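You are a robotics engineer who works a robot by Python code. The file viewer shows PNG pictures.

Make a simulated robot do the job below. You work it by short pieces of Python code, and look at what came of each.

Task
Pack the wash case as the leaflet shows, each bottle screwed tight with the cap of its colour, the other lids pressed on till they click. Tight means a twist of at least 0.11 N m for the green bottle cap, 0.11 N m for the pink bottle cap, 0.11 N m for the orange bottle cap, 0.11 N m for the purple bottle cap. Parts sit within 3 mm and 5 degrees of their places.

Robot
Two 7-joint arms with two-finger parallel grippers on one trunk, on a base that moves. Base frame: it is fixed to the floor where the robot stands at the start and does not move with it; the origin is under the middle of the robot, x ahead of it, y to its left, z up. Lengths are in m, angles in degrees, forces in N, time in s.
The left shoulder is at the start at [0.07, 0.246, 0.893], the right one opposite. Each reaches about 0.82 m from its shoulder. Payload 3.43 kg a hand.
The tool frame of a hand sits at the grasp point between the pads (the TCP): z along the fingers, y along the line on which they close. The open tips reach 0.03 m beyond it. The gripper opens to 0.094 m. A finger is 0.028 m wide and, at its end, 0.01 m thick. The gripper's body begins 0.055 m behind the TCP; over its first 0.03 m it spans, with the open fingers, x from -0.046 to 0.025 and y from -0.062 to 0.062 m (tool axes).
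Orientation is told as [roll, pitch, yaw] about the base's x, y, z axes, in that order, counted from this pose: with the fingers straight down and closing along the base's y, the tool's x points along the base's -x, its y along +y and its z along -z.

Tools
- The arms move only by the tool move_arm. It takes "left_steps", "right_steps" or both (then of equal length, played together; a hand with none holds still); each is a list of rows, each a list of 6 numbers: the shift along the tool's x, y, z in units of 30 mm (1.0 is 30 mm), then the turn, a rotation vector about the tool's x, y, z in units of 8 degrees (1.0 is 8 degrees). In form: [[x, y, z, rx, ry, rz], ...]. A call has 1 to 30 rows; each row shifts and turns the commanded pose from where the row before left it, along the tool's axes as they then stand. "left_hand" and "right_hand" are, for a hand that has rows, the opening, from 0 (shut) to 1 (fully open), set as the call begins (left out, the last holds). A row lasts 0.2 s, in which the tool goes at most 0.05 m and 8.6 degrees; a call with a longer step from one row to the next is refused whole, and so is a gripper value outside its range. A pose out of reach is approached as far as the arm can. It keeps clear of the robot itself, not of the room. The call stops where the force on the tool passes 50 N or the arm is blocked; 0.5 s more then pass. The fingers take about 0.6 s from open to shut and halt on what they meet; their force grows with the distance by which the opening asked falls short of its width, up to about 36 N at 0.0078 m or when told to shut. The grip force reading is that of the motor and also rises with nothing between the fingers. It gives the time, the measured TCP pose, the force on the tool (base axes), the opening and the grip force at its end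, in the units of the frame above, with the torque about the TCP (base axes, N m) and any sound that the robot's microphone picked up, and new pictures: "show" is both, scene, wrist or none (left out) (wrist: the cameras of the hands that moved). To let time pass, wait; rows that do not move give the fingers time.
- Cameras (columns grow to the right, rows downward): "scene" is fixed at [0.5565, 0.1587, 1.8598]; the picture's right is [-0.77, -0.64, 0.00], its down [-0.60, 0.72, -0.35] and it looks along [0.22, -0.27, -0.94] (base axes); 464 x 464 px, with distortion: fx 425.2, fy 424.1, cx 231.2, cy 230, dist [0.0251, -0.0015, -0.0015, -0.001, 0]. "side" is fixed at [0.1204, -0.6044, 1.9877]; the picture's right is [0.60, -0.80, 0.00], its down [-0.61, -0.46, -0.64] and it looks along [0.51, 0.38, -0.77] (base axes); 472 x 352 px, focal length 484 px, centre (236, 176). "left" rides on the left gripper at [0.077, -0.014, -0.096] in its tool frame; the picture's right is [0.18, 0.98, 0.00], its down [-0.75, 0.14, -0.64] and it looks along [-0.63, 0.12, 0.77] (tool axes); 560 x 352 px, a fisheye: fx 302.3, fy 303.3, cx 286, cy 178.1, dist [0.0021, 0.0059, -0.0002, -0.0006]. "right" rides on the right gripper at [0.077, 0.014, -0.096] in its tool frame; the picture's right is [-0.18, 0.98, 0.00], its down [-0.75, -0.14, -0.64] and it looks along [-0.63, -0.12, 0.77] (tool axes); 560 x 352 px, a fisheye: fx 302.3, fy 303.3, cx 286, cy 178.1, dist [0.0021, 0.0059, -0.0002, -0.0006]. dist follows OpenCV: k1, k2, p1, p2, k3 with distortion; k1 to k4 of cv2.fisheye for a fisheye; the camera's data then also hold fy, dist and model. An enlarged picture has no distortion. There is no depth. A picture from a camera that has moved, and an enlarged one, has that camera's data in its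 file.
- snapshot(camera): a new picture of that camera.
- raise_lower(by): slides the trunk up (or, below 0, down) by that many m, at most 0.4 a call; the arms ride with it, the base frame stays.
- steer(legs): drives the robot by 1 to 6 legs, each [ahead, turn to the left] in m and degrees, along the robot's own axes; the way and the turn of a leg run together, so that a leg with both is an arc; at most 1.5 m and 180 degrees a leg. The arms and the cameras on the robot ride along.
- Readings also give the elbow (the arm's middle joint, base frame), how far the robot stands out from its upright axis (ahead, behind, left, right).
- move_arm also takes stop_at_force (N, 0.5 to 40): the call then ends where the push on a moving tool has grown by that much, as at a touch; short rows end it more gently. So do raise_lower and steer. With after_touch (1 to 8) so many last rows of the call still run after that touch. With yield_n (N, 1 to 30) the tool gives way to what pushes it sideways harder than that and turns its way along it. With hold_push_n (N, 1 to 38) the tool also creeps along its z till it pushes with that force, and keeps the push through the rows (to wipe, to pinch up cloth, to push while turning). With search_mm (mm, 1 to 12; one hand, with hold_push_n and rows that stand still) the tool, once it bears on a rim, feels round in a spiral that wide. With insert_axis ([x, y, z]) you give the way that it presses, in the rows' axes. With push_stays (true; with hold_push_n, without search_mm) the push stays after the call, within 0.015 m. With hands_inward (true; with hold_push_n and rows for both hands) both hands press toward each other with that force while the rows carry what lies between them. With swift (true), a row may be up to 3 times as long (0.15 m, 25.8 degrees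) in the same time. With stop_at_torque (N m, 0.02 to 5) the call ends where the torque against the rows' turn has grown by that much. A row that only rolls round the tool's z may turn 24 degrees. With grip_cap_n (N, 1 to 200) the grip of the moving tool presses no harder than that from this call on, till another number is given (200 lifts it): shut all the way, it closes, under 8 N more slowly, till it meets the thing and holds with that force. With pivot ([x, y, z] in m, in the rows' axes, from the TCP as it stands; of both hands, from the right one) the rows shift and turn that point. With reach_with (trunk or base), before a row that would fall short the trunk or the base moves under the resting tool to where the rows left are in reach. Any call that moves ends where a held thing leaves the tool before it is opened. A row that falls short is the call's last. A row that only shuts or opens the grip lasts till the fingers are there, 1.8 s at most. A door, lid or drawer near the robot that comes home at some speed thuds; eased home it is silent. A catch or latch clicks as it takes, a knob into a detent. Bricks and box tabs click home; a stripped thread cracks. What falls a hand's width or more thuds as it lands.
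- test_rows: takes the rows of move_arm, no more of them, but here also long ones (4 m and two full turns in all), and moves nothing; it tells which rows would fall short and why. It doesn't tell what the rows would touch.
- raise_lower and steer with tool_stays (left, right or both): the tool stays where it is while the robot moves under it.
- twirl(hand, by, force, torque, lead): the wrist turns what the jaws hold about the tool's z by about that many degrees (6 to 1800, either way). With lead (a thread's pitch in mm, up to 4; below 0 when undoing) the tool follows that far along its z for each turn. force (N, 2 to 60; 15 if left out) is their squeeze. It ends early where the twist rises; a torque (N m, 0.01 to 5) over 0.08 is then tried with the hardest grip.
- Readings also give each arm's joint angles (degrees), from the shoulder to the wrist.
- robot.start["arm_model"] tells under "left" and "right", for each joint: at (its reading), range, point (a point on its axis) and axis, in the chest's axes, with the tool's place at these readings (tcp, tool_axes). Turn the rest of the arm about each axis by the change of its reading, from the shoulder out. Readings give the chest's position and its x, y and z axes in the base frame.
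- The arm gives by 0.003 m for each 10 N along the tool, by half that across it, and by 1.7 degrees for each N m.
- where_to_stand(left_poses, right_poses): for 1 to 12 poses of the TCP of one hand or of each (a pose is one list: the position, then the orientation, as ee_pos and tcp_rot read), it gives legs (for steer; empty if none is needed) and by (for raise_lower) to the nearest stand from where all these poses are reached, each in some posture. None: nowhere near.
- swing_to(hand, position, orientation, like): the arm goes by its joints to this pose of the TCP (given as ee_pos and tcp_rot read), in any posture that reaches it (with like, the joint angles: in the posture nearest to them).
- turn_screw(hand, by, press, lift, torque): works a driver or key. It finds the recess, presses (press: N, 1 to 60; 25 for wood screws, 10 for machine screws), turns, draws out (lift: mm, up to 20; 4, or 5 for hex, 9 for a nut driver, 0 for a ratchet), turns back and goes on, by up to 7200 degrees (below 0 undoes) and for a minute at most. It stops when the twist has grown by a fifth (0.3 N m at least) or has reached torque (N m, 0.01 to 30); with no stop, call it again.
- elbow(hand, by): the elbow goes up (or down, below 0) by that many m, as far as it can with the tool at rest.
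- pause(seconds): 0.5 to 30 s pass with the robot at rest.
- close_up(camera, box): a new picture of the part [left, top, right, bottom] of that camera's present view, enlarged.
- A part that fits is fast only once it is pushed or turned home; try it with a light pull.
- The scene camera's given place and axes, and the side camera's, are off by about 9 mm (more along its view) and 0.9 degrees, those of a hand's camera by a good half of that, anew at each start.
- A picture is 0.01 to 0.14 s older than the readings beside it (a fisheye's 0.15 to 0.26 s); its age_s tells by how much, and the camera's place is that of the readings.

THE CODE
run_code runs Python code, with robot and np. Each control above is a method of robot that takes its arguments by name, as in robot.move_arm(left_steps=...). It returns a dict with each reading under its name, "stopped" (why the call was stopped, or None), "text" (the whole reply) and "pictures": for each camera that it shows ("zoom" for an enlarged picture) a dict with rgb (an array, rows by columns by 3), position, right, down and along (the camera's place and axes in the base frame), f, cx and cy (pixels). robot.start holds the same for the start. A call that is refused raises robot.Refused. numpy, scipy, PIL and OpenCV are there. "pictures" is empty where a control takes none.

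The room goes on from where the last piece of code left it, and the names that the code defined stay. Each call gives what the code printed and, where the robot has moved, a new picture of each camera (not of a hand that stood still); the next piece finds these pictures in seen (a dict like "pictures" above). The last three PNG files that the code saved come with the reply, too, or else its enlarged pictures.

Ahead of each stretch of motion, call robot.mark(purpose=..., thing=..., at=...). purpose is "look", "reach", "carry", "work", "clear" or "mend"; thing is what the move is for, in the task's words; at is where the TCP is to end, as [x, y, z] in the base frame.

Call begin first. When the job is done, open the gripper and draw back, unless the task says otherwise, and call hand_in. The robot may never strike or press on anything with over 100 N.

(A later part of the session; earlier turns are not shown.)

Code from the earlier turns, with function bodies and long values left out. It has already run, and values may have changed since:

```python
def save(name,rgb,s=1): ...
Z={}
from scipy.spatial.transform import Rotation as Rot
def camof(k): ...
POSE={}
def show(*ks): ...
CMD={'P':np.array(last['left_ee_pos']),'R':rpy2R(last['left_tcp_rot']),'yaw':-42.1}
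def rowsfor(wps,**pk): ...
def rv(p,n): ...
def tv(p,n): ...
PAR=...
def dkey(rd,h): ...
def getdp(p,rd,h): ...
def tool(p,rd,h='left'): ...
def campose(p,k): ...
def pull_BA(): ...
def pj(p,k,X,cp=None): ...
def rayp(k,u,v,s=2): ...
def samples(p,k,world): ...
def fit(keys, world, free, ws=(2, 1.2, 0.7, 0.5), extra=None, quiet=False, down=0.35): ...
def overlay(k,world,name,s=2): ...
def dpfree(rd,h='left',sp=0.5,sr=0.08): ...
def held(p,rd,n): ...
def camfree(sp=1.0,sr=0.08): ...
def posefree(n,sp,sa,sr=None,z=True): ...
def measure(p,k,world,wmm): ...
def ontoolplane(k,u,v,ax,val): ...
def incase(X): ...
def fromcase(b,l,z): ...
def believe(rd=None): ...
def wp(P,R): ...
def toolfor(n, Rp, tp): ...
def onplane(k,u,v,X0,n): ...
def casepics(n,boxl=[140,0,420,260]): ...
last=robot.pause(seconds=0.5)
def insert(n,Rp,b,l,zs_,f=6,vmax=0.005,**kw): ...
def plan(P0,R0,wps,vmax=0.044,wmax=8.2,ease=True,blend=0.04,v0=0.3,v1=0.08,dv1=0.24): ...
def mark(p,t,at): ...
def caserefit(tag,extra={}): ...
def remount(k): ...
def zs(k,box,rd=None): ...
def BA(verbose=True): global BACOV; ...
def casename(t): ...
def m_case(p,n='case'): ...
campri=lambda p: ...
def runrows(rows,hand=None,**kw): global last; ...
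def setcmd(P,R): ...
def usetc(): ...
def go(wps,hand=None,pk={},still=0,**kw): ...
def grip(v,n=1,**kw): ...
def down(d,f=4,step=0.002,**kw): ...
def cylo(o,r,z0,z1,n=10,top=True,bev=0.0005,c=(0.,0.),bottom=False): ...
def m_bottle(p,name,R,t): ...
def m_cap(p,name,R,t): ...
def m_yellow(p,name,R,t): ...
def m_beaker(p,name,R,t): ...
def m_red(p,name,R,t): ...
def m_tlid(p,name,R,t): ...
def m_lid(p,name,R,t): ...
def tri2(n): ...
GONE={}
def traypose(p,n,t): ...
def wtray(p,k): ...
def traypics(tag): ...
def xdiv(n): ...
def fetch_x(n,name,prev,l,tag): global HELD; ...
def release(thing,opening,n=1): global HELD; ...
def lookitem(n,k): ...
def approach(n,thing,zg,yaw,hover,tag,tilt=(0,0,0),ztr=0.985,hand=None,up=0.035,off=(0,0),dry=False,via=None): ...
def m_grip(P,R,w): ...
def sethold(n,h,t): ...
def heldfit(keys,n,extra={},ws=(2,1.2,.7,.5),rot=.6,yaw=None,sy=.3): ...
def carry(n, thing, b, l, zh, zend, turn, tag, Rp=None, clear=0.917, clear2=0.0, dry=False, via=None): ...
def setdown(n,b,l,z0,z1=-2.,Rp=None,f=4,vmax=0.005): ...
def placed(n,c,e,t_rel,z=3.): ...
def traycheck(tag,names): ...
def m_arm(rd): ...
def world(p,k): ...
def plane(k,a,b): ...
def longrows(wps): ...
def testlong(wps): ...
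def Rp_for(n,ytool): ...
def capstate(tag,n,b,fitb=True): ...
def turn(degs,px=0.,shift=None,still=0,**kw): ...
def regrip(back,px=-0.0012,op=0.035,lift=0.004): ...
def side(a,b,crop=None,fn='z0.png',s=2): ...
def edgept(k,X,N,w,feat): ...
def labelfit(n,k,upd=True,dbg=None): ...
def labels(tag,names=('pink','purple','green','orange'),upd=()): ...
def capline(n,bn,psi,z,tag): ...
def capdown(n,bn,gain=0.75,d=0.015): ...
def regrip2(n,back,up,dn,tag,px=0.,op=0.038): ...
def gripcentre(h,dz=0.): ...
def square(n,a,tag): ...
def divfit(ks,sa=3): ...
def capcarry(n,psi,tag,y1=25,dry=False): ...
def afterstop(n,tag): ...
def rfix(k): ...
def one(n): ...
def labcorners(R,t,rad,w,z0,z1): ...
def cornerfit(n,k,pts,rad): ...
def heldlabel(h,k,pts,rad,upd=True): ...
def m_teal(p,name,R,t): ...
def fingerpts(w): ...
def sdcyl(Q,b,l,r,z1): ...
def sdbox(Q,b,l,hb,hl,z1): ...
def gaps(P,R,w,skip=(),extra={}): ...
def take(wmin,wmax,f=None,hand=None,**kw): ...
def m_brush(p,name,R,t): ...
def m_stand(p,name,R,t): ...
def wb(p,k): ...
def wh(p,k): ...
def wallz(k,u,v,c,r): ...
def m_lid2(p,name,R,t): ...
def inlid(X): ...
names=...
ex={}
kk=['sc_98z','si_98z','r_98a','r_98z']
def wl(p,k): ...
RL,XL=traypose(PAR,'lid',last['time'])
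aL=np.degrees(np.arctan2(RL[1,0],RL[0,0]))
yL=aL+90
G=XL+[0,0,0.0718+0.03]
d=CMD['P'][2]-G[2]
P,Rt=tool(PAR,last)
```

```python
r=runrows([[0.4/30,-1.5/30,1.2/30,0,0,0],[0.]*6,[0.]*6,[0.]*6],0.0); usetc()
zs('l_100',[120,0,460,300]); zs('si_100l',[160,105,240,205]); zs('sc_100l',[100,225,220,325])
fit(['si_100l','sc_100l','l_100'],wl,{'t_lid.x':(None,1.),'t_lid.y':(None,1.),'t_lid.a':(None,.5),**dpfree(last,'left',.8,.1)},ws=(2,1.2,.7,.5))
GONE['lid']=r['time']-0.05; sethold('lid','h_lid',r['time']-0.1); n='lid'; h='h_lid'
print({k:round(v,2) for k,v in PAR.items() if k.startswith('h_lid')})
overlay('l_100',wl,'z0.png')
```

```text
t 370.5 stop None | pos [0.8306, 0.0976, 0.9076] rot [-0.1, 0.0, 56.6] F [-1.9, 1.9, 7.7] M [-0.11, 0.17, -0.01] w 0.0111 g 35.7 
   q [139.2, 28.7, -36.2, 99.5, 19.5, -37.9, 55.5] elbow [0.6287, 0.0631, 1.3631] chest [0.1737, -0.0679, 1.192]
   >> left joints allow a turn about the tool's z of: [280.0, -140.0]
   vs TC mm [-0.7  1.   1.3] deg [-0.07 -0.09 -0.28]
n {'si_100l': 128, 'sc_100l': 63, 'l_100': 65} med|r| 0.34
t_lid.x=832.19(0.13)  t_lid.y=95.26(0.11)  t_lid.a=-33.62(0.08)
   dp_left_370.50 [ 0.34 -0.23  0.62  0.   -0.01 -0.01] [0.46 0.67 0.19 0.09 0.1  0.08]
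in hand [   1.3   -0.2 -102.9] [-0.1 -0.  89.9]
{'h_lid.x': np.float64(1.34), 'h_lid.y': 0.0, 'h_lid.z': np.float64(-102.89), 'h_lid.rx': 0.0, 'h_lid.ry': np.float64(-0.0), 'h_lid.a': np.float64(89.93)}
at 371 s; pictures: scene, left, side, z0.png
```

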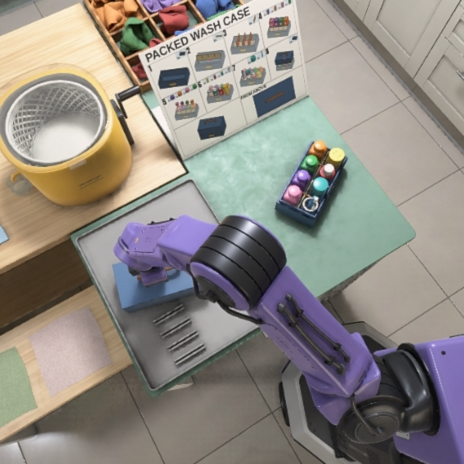

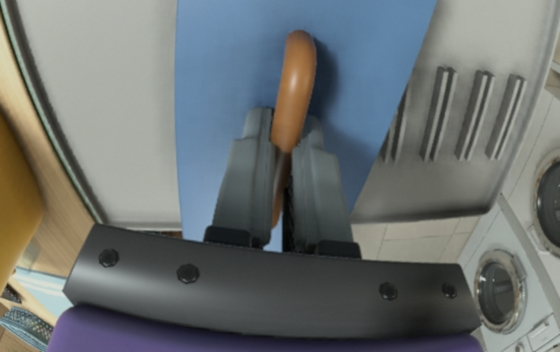

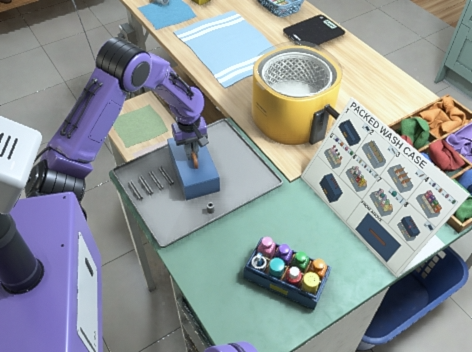

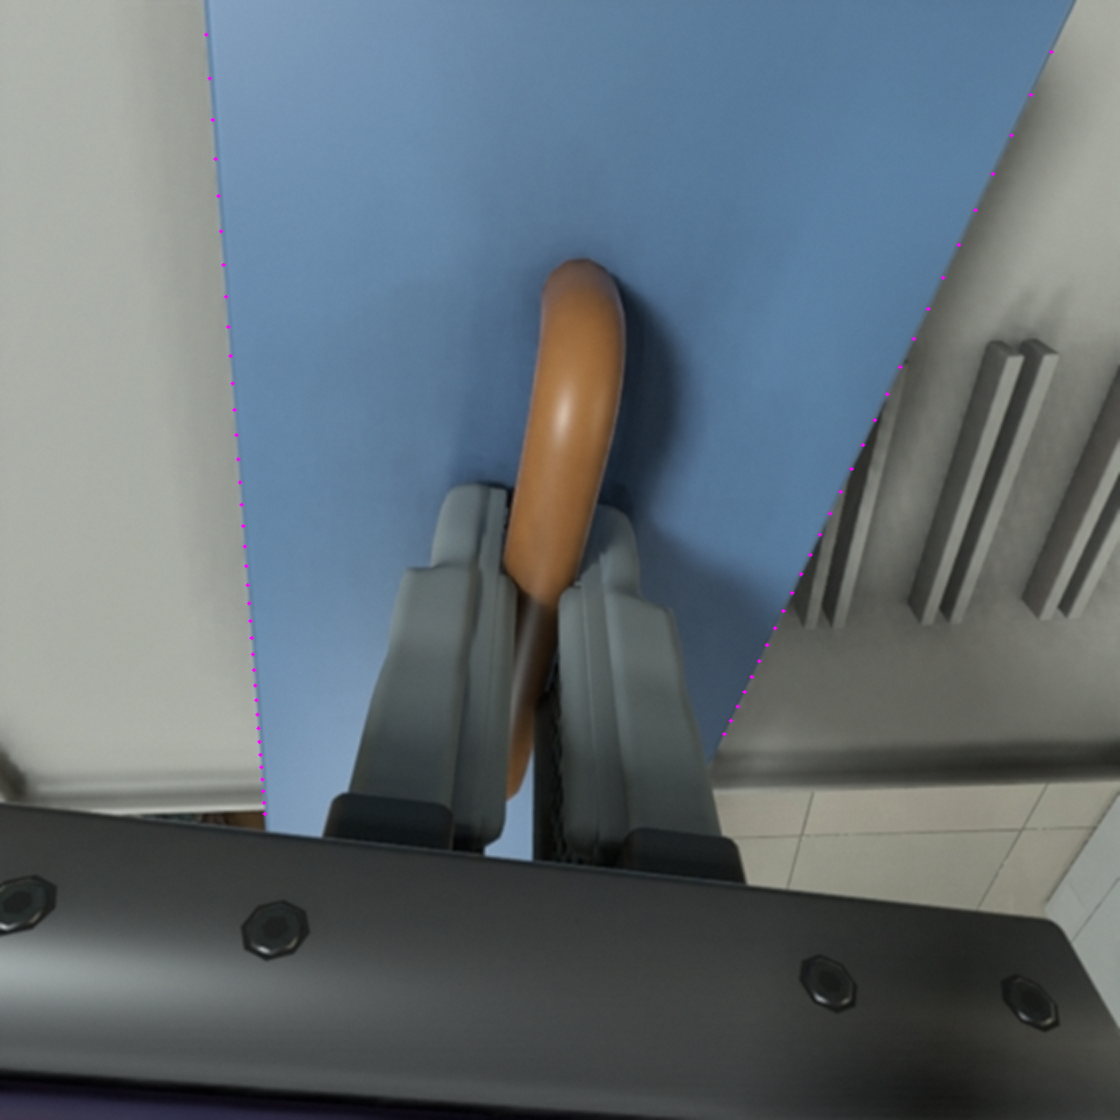

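```python
zs('sc_full',[0,0,464,464])
for uv in((185,158),(305,96),(143,55)): print(uv,onplane('sc_full',uv[0]*2,uv[1]*2,np.array([0,0,.8021]),np.array([0,0,1.])).round(3))
usetc(); y0=CMD['yaw']; t0=wp(CMD['P'],CMD['R'])[2]; Rp=rv(PAR,'case')
CMD['yaw']=y0+43; Hh=wp(*toolfor(h,Rp,fromcase(0,0,114))); CMD['yaw']=y0; print(Hh)
P0=CMD['P'].copy()
wL=[(P0+[0,0,0.05],y0,t0),(P0+[0,0,0.135],y0,t0),(np.r_[Hh[0][:2],Hh[0][2]+0.028],Hh[1],Hh[2]),Hh]
rows,P,R,Q=rowsfor(wL,blend=0.06,vmax=0.04,v0=0.12); print(Q[:,:4].round(3)); print(len(rows),robot.test_rows(left_steps=rows)['text'])
print(robot.start['arm_model']['left'])
```

```text
(185, 158) [ 1.015 -0.195  0.802]
(305, 96) [ 0.877 -0.568  0.802]
(143, 55) [ 1.345 -0.379  0.802]
(array([ 0.697 , -0.3402,  1.019 ]), np.float64(100.17031032735206), array([ 0.    , -0.0039,  0.    ]))
[[  0.831   0.097   0.911  56.835]
 [  0.831   0.097   0.93   56.835]
 [  0.831   0.097   0.962  56.835]
 [  0.831   0.097   1.002  56.844]
 [  0.826   0.081   1.036  58.407]
 [  0.815   0.044   1.042  62.046]
 [  0.803   0.007   1.043  65.789]
 [  0.792  -0.031   1.043  69.531]
 [  0.78   -0.069   1.044  73.274]
 [  0.769  -0.107   1.044  77.016]
 [  0.757  -0.144   1.045  80.759]
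 [  0.745  -0.182   1.045  84.502]
 [  0.734  -0.22    1.046  88.244]
 [  0.722  -0.258   1.046  91.987]
 [  0.711  -0.295   1.046  95.729]
 [  0.702  -0.326   1.047  98.723]
 [  0.697  -0.34    1.035 100.164]
 [  0.697  -0.34    1.022 100.17 ]
 [  0.697  -0.34    1.019 100.17 ]]
19 every row is in reach
{'at': [160.48, 4.43, 13.55, 60.17, 36.27, -126.91, 54.69], 'range': [[-66.0, 170.0], [-23.0, 147.0], [-147.0, 147.0], [2.0, 144.0], [-164.0, 164.0], [-164.0, 164.0], [-172.0, 172.0]], 'point': [[0.0699, 0.1771, 0.0001], [0.0699, 0.2463, 0.0001], [0.0988, 0.253, 0.0817], [0.1937, 0.2618, 0.263], [0.292, 0.2496, 0.3132], [0.5117, 0.2123, 0.3588], [0.5117, 0.2123, 0.3038]], 'axis': [[0.0, -1.0, 0.0], [-0.9426, 0.0, 0.334], [-0.333, -0.0773, -0.9398], [0.1958, 0.9692, -0.1491], [-0.9658, 0.1642, -0.2006], [-0.7068, -0.5006, 0.4998], [-0.0005, -0.0001, 1.0]], 'slides': [False, False, False, False, False, False, False], 'tcp': [0.5118, 0.2123, 0.1688], 'tool_axes': [[-1.0, -0.0002, -0.0005], [-0.0002, 1.0, 0.0001], [0.0005, 0.0001, -1.0]]}
at 371 s; pictures: scene, side, 870_zoom.png
```

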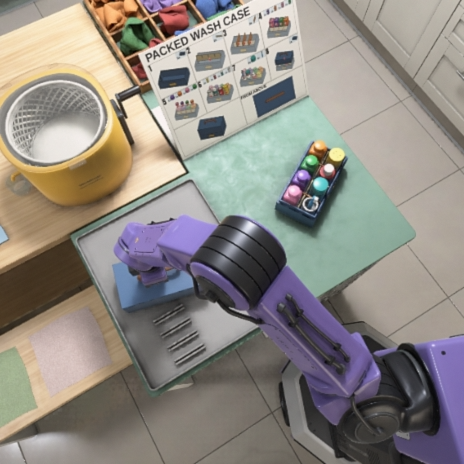

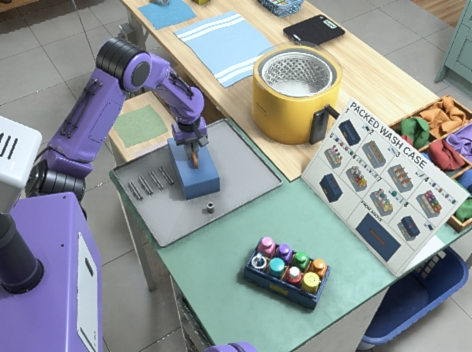

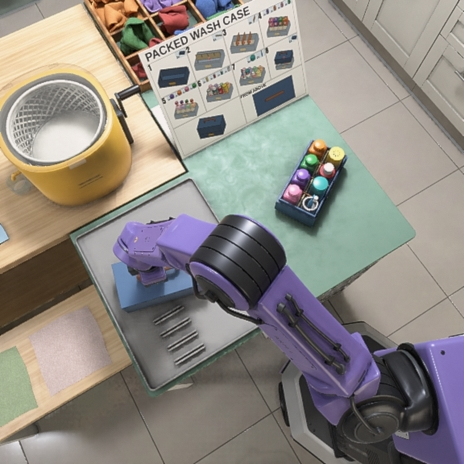

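```python
mark('carry','case lid',Hh[0]-[0,0,0.064])
r=go(wL,pk=dict(blend=0.06,vmax=0.04,v0=0.12),still=1)
def lidpics(tag):
    zs('l_%s'%tag,[120,0,460,300]); zs('si_%s'%tag,[228,200,348,318]); zs('r_%s'%tag,[440,60,560,215]); zs('sc_%s'%tag,[262,122,372,232]); return ['l_%s'%tag,'si_%s'%tag,'r_%s'%tag,'sc_%s'%tag]
ks=lidpics('101'); overlay(ks[1],world,'z0.png'); overlay(ks[2],world,'z1.png'); overlay(ks[3],world,'z2.png')
```

```text
t 374.7 stop None | pos [0.6977, -0.34, 1.0195] rot [-0.1, 0.0, 100.2] F [0.4, -0.1, -2.8] M [-0.01, -0.01, -0.01] w 0.011 g 35.8 
   q [137.5, -16.8, -1.3, 82.3, 33.8, -64.7, 161.1] elbow [0.4929, -0.1325, 1.3782] chest [0.1754, -0.0675, 1.1918]
   >> left joints allow a turn about the tool's z of: [360.0, 0.0]
   vs TC mm [0.7 0.2 0.5] deg [ 0.01 -0.1   0.03]
   vs aim mm [0.7 0.2 0.5]
at 375 s; pictures: scene, left, side, z0.png, z1.png, z2.png
```

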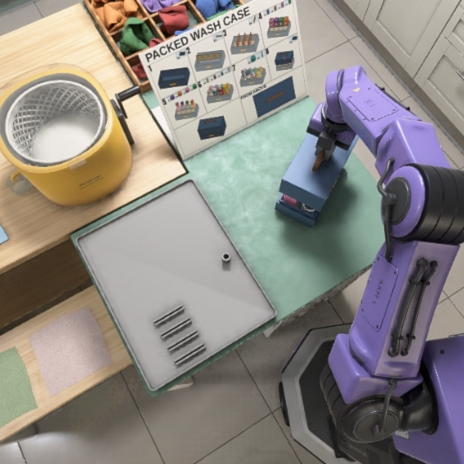

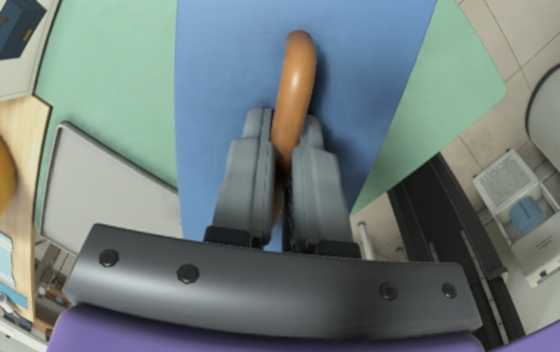

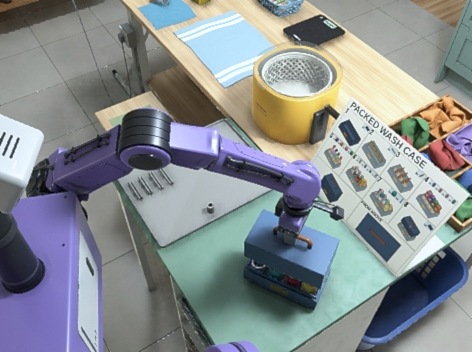

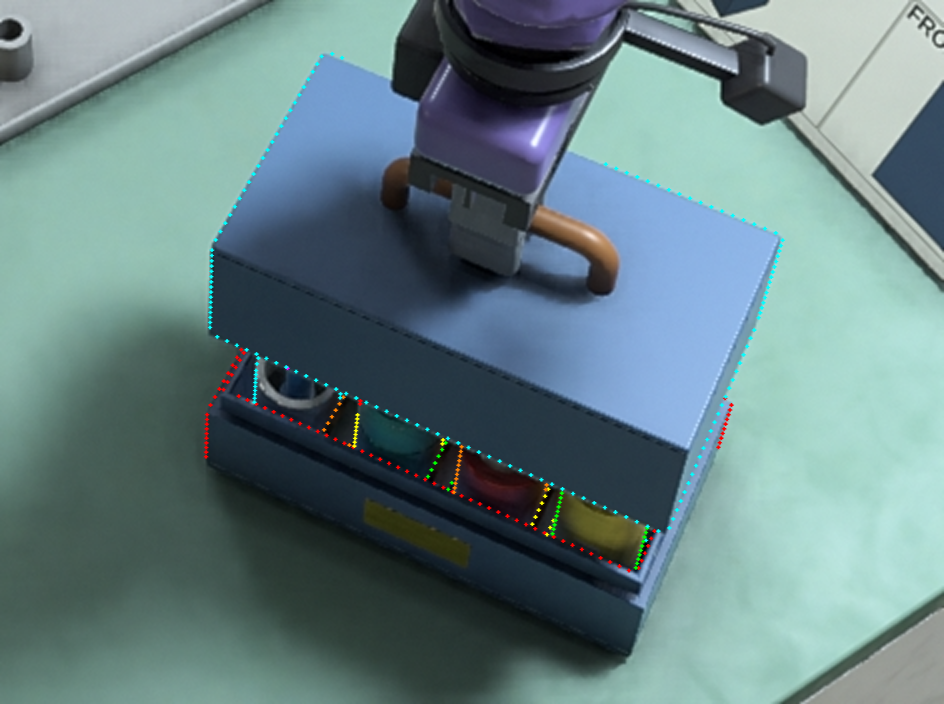

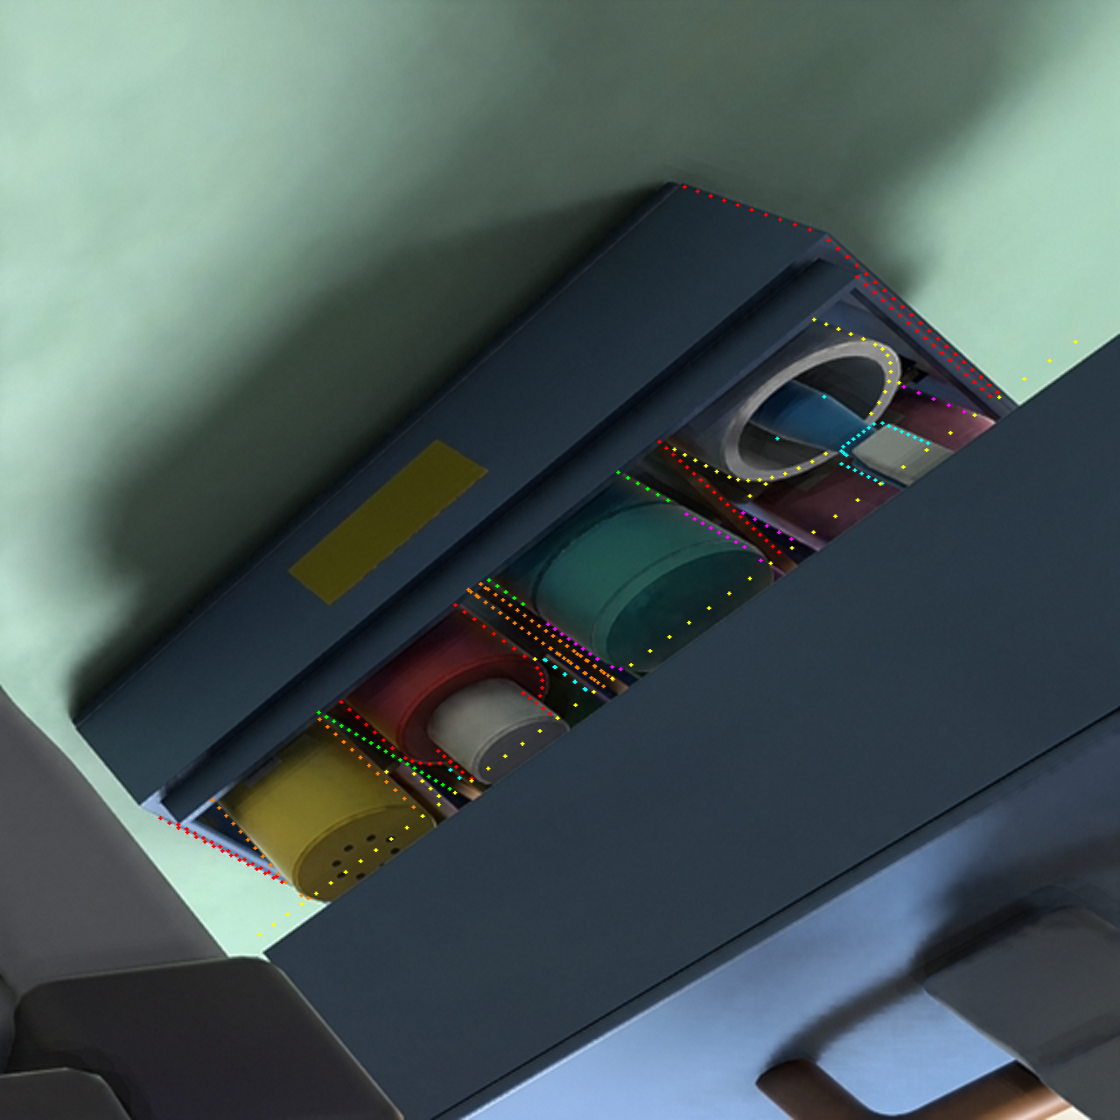

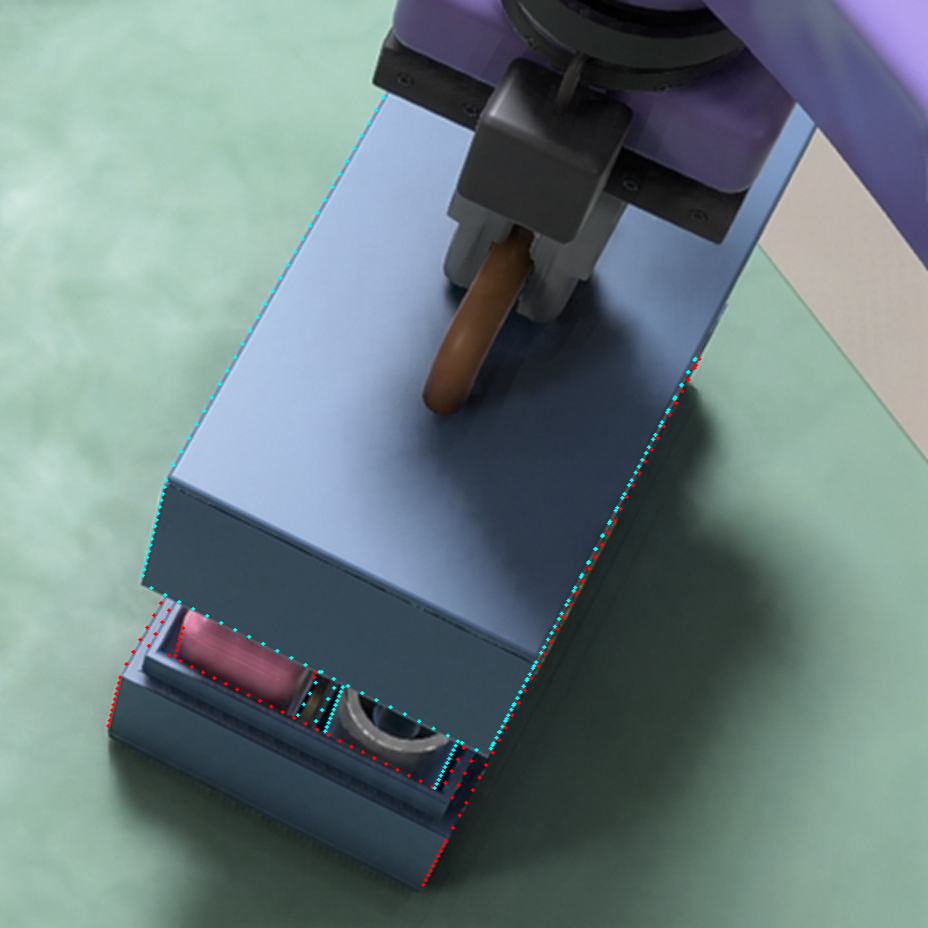

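```python
def lidfit(keys,extra={},ws=(2,1.2,.7,.5),sp=.5,sr=.3):
    rd=POSE[keys[0]]
    fr={'h_lid.x':(None,sp),'h_lid.y':(None,sp),'h_lid.z':(None,sp),'h_lid.a':(None,sr),'h_lid.rx':(None,sr),'h_lid.ry':(None,sr),**dpfree(rd,'left',1.,.15),**extra}
    if any(k.startswith('r_') for k in keys): fr.update(dpfree(rd,'right',1.,.25))
    fit(keys,world,fr,ws=ws)
    R,t=held(PAR,rd,'h_lid'); Rc=rv(PAR,'case').T@R; print('lid in case',incase(t).round(2),'yaw,pitch,roll',Rot.from_matrix(Rc).as_euler('zyx',degrees=True).round(2))
    print('  corners',[incase(t+R@[sx*.0543,sy*.1023,0]).round(1)-[sx*54.3,sy*102.3,0] for sx in(1,-1) for sy in(1,-1)]); return R,t
lidfit([ks[0],ks[1],ks[3]]); print([Z[k].get('age_s') for k in ks])
overlay(ks[0],world,'z0.png')
```

```text
n {'l_101': 66, 'si_101': 311, 'sc_101': 244} med|r| 0.62
h_lid.x=1.28(0.45)  h_lid.y=-0.03(0.16)  h_lid.z=-102.99(0.17)  h_lid.a=89.91(0.08)  h_lid.rx=-0.01(0.17)  h_lid.ry=-0.12(0.15)
   dp_left_374.70 [-0.47  0.17 -0.1  -0.01  0.01 -0.01] [0.22 0.48 0.33 0.13 0.13 0.1 ]
lid in case [  0.38   0.36 114.33] yaw,pitch,roll [-0.   -0.08 -0.12]
  corners [array([  0.4,   0.4, 114.2]), array([  0.4,   0.4, 114.6]), array([  0.4,   0.4, 114. ]), array([  0.4,   0.4, 114.5])]
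[0.166, 0.031, 0.242, 0.041]
at 375 s; pictures: z0.png
```

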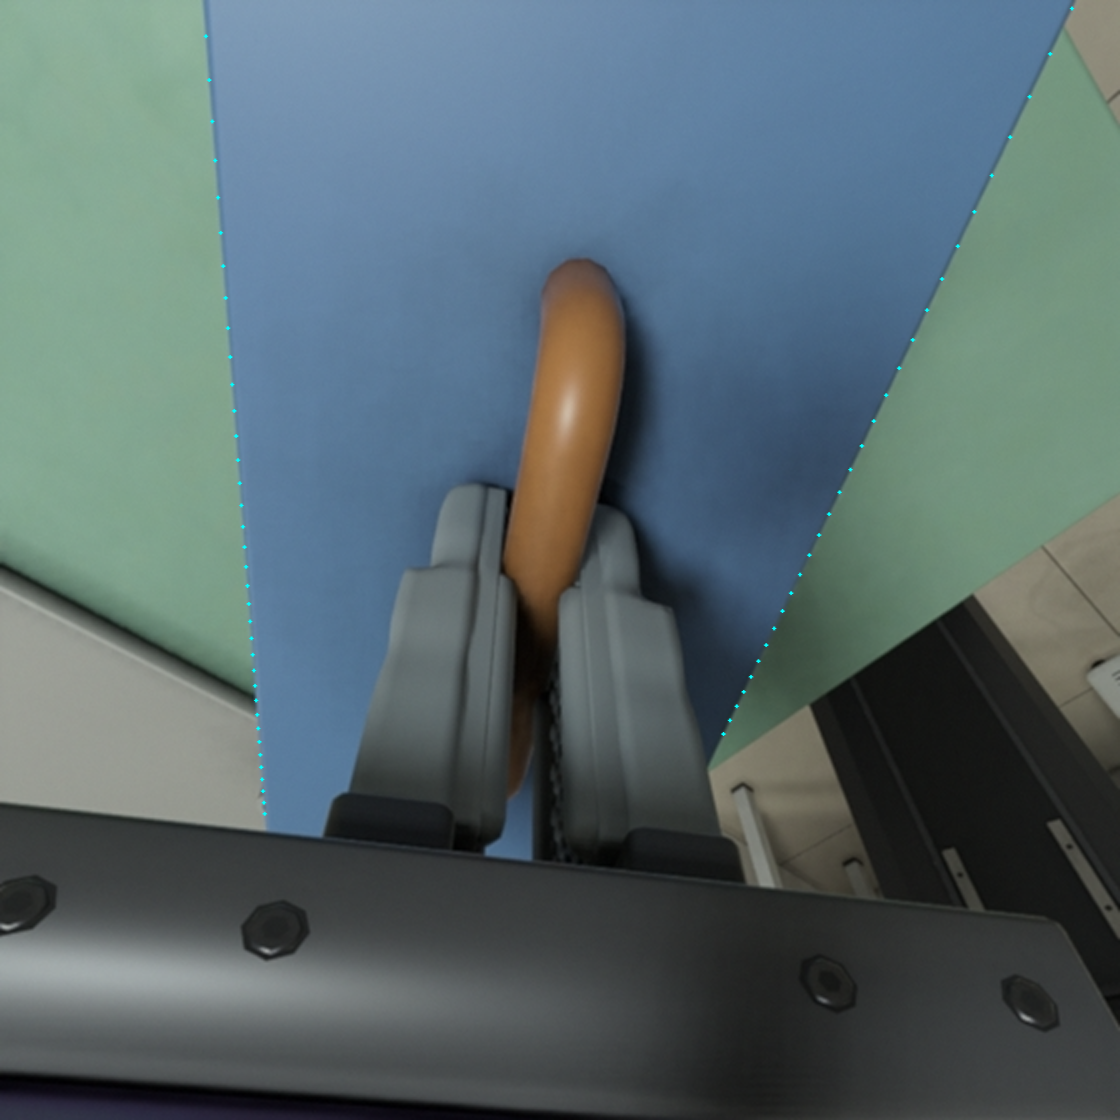

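```python
believe(); r=insert(h,Rp,0,0,(108,90,63),f=3,vmax=0.005,still=1)
ks=lidpics('102'); rfix(ks[2]); lidfit(ks,sp=.3,sr=.15)
overlay(ks[1],world,'z0.png'); overlay(ks[2],world,'z1.png'); overlay(ks[3],world,'z2.png')
```

```text
t 377.9 stop None | pos [0.6963, -0.3415, 0.9668] rot [-0.1, 0.0, 100.2] F [0.5, 0.9, -0.6] M [-0.01, 0.02, 0.04] w 0.011 g 35.4 
   q [131.4, -17.6, -2.0, 81.9, 32.9, -58.0, 158.4] elbow [0.5043, -0.1465, 1.3501] chest [0.1753, -0.0675, 1.1918]
   >> left joints allow a turn about the tool's z of: [360.0, -10.0]
   vs TC mm [-0.8 -0.8 -1. ] deg [-0.1  -0.18  0.02]
   vs aim mm [-0.8 -1.1 -1.3]
n {'l_102': 66, 'si_102': 159, 'r_102': 90, 'sc_102': 161} med|r| 0.35
h_lid.x=1.21(0.29)  h_lid.y=-0.01(0.12)  h_lid.z=-103.00(0.15)  h_lid.a=89.90(0.07)  h_lid.rx=0.01(0.12)  h_lid.ry=-0.16(0.11)
   dp_left_377.90 [ 0.25  0.85  0.1  -0.02 -0.03 -0.01] [0.19 0.34 0.3  0.13 0.12 0.09]
   dp_right_377.90 [-0.34 -0.14 -0.38 -0.06  0.23 -0.05] [0.56 0.88 0.85 0.12 0.11 0.1 ]
lid in case [-0.34 -0.29 61.82] yaw,pitch,roll [-0.01 -0.14 -0.18]
  corners [array([-0.3, -0.3, 61.6]), array([-0.4, -0.3, 62.3]), array([-0.3, -0.3, 61.4]), array([-0.4, -0.3, 62. ])]
at 378 s; pictures: scene, left, side, z0.png, z1.png, z2.png
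```

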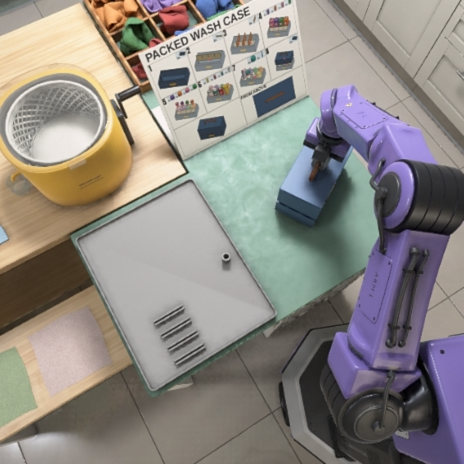

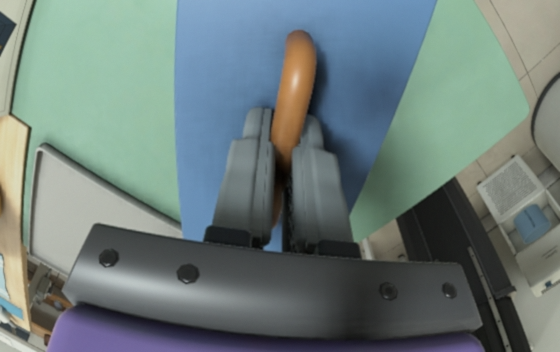

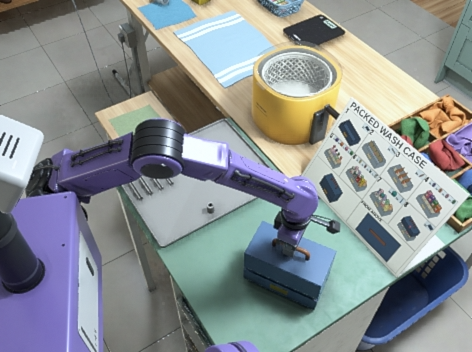

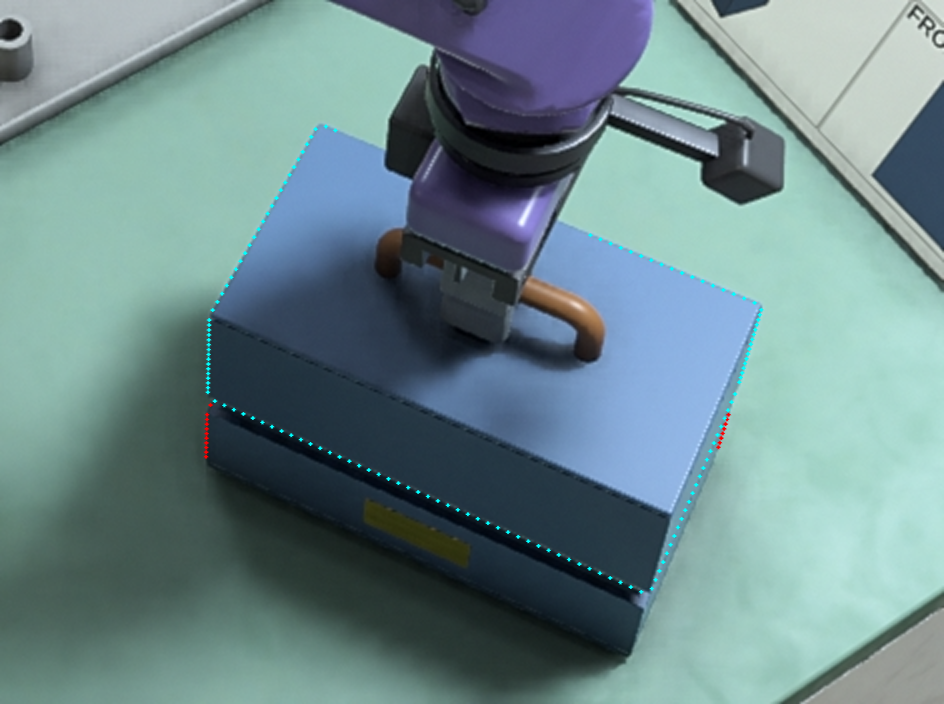

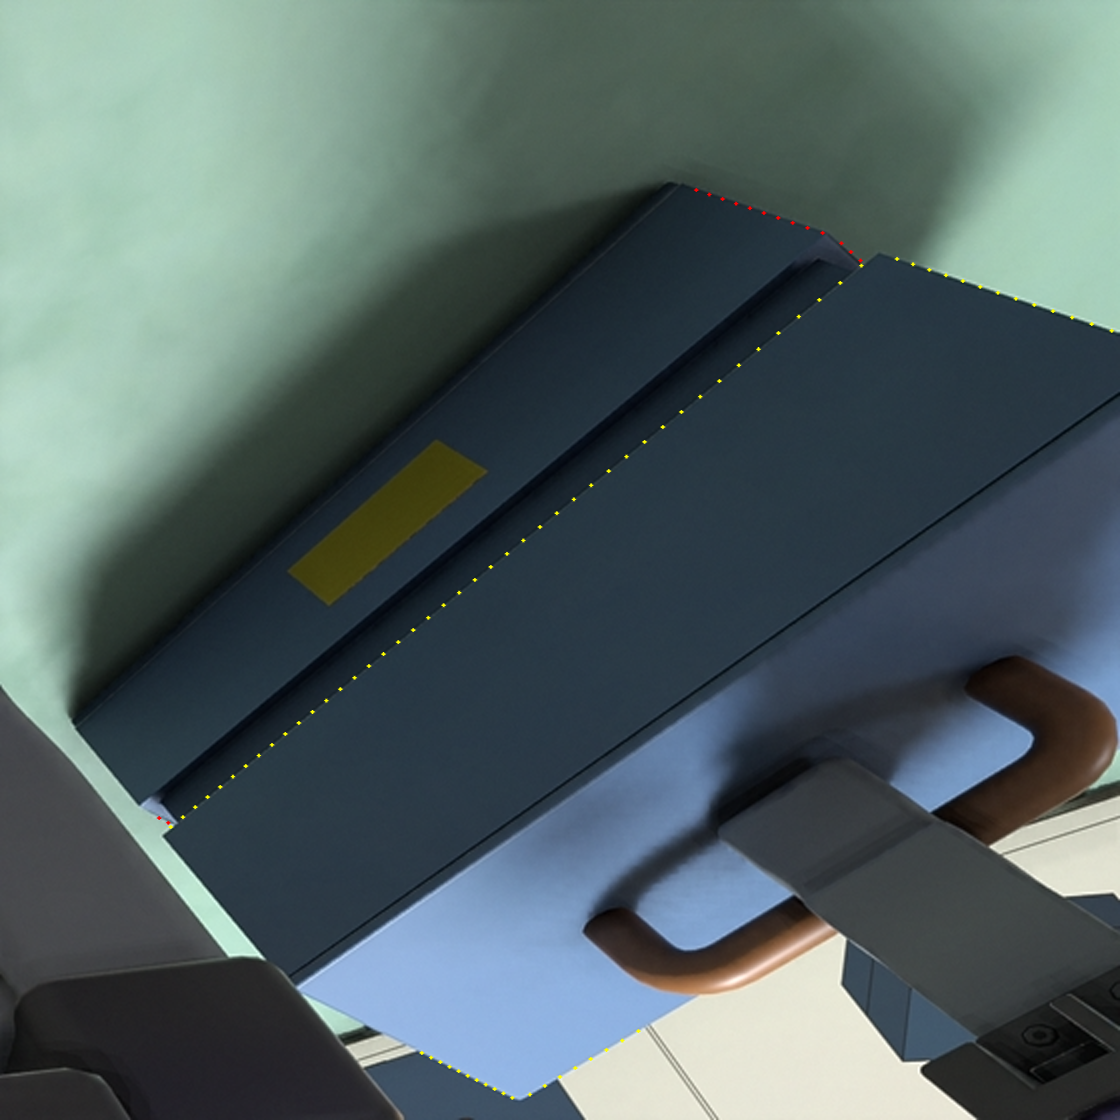

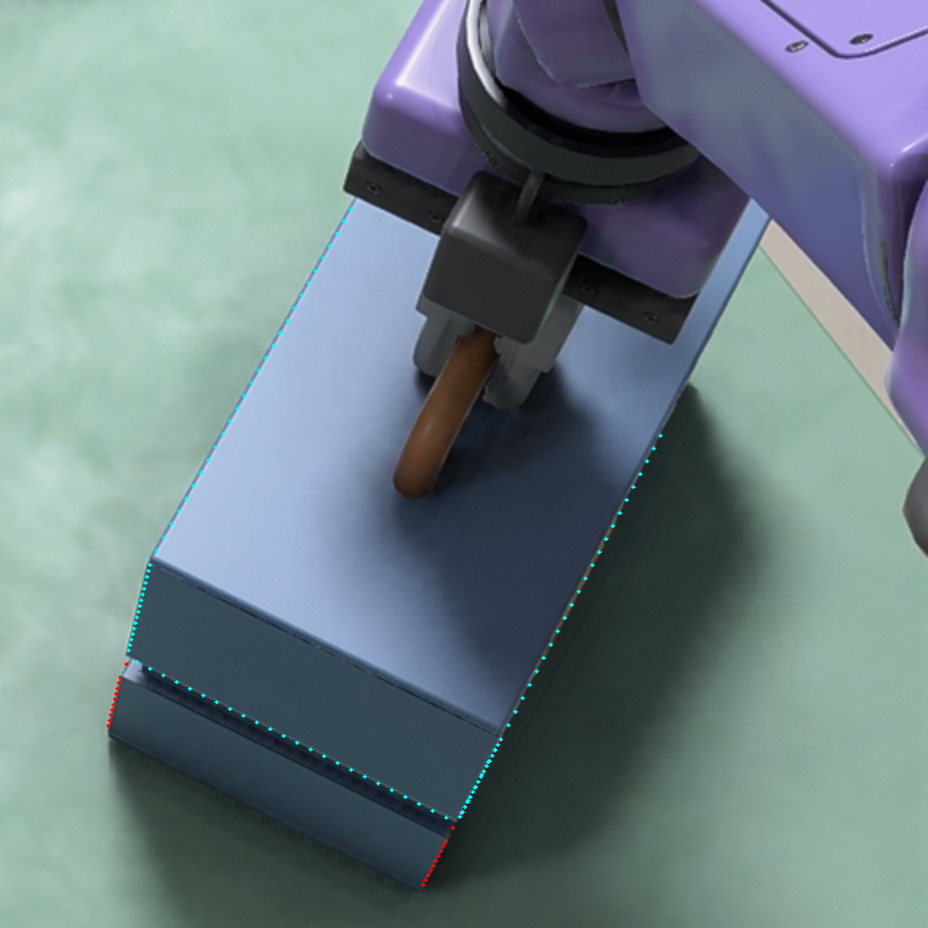

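```python
believe(); mark('work','case lid',toolfor(h,Rp,fromcase(0,0,49.2))[0])
r=insert(h,Rp,0,0,(60.5,56,47),f=6,vmax=0.002)
ks=lidpics('103'); lidfit(ks,sp=.3,sr=.15)
overlay(ks[1],world,'z0.png'); overlay(ks[2],world,'z1.png')
```

```text
t 380.3 stop None | pos [0.697, -0.3411, 0.9553] rot [-0.1, -0.3, 100.2] F [-1.2, -0.8, 2.4] M [-0.03, -0.15, 0.0] w 0.011 g 36.1 
   q [129.4, -17.8, -2.5, 81.0, 32.6, -57.1, 158.2] elbow [0.5063, -0.1515, 1.3444] chest [0.1742, -0.0669, 1.1918]
   >> left joints allow a turn about the tool's z of: [360.0, -10.0]
   vs TC mm [-0.4 -0.2  2.6] deg [ 0.06 -0.27  0.01]
   vs aim mm [-0.1 -0.5  3.2]
n {'l_103': 66, 'si_103': 159, 'r_103': 91, 'sc_103': 134} med|r| 0.32
h_lid.x=1.16(0.29)  h_lid.y=-0.12(0.12)  h_lid.z=-103.00(0.15)  h_lid.a=89.93(0.07)  h_lid.rx=0.06(0.12)  h_lid.ry=-0.18(0.11)
   dp_left_380.30 [-0.04  0.5  -0.4   0.01 -0.02  0.04] [0.2  0.35 0.36 0.13 0.13 0.09]
   dp_right_380.30 [ 0.11  0.06  0.13  0.02 -0.09 -0.01] [0.58 0.84 0.84 0.11 0.1  0.1 ]
lid in case [-0.05  0.32 49.81] yaw,pitch,roll [ 0.07 -0.18  0.12]
  corners [array([-0.2,  0.4, 50.2]), array([ 0.1,  0.4, 49.8]), array([-0.2,  0.3, 49.9]), array([ 0.1,  0.3, 49.4])]
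at 380 s; pictures: scene, left, side, z0.png, z1.png
```

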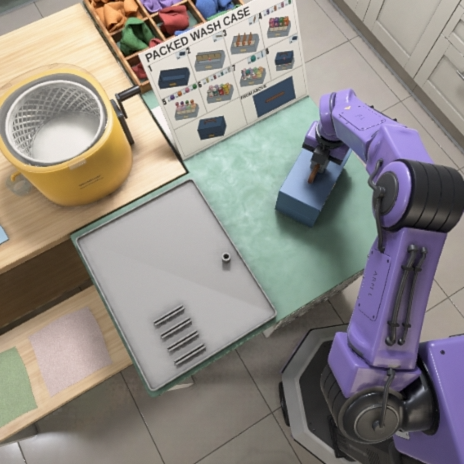

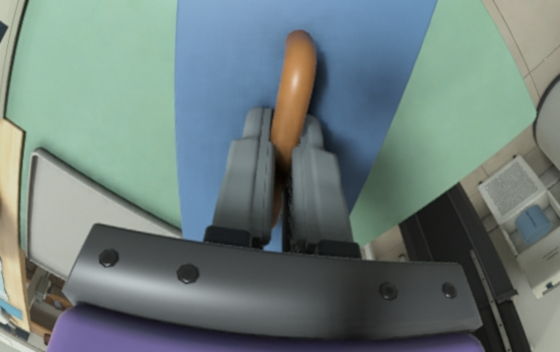

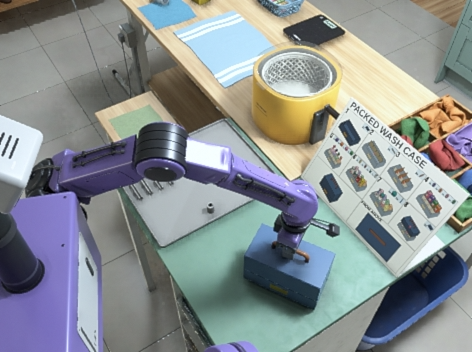

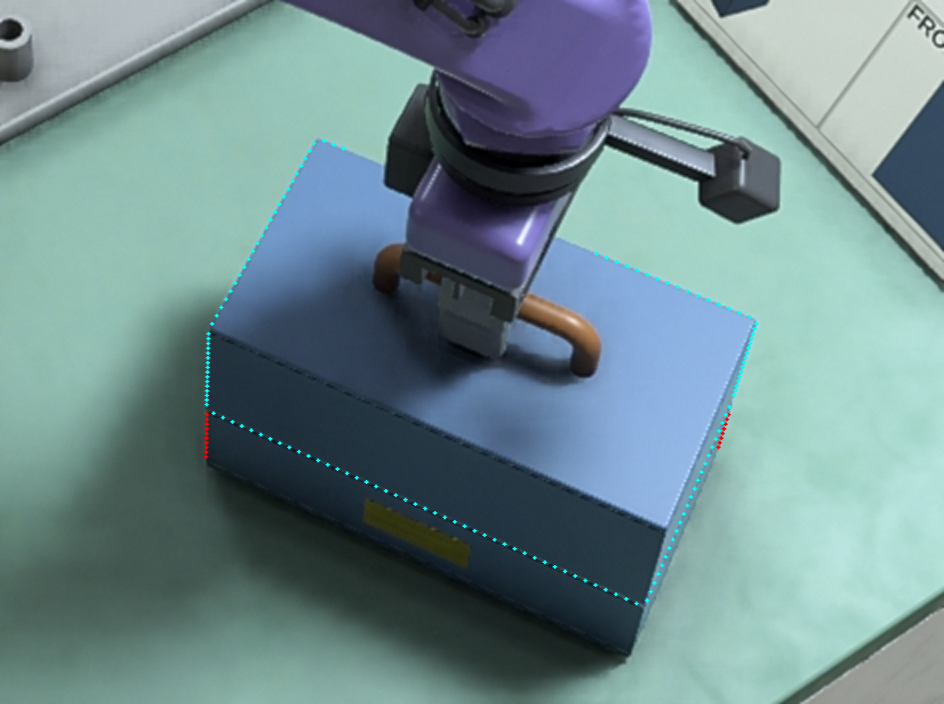

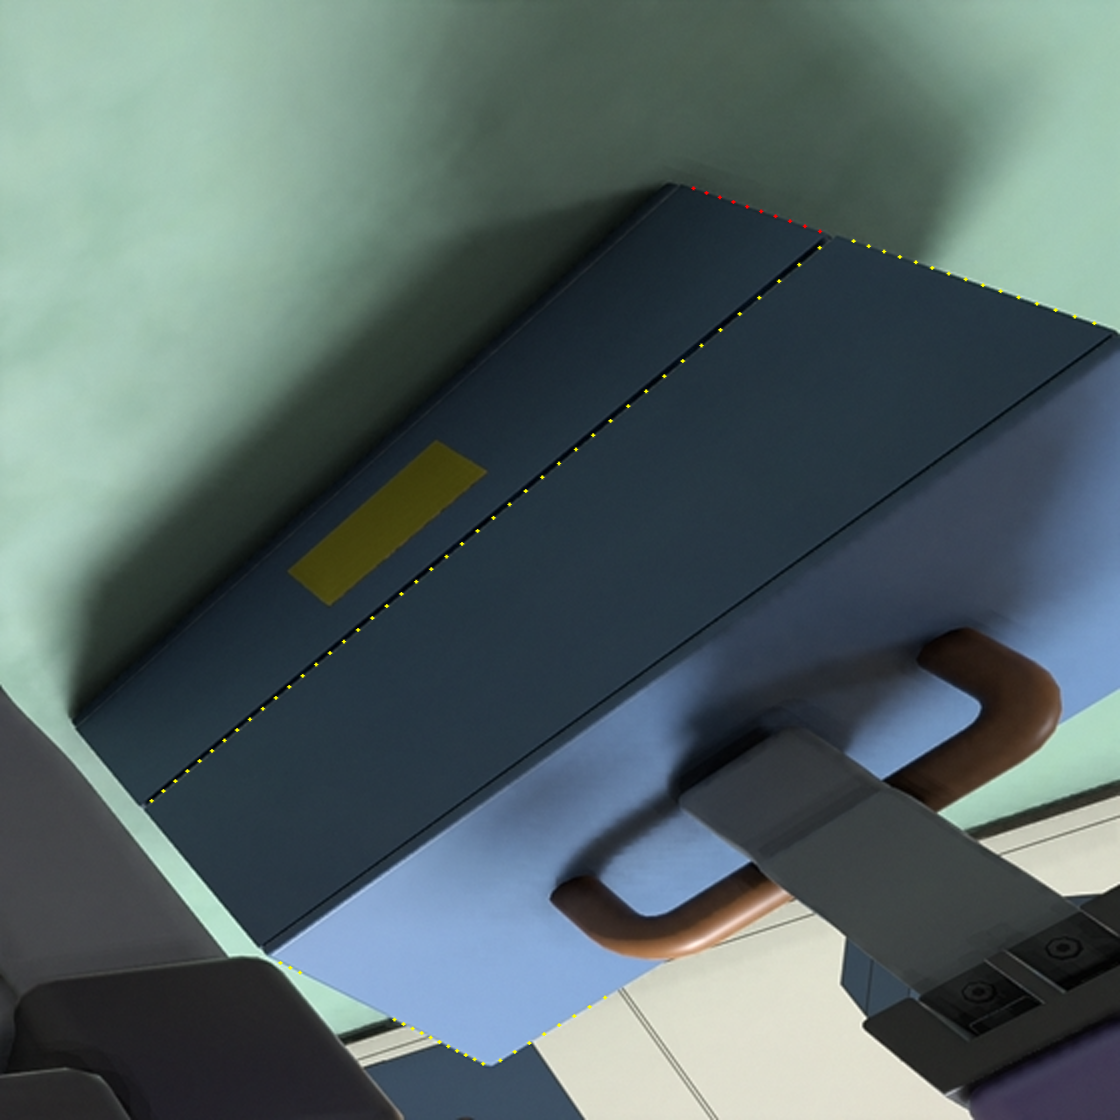

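```python
pressed=0.
for d in ([2,2,2,2],[2,2,1],[1.5,1.5]):
    r=runrows([[0,0,x/30,0,0,0] for x in d]); pressed+=sum(d)
    if 'heard' in r['text'] or r['stopped'] or r['left_wrist_force'][2]>36: break
print(pressed)
ks=lidpics('104'); show(ks[2])
```

```text
t 381.4 stop None | pos [0.6968, -0.3411, 0.955] rot [-0.2, -0.2, 100.2] F [0.0, 0.7, 17.5] M [0.12, 0.0, 0.01] w 0.011 g 36.0 
   q [128.9, -17.8, -2.6, 80.5, 32.6, -57.2, 158.3] elbow [0.5056, -0.1543, 1.3433] chest [0.1722, -0.0653, 1.1928]
   >> left joints allow a turn about the tool's z of: [360.0, -10.0]
   vs TC mm [-0.4 -0.2  9.4] deg [-0.03 -0.35  0.01]
t 382.1 stop None | pos [0.6976, -0.3407, 0.9529] rot [-0.2, -0.2, 100.2] F [-3.0, -0.1, 25.6] M [0.28, 0.15, 0.11] w 0.011 g 35.8 
   q [128.5, -17.7, -2.7, 80.1, 32.6, -57.2, 158.2] elbow [0.5085, -0.1508, 1.3411] chest [0.1713, -0.0662, 1.1902]
   >> left joints allow a turn about the tool's z of: [360.0, -10.0]
   >> heard: snap
   vs TC mm [0.8 0.4 2.9] deg [-0.02 -0.3   0.  ]
13.0
at 382 s; pictures: scene, side, z0.png
```

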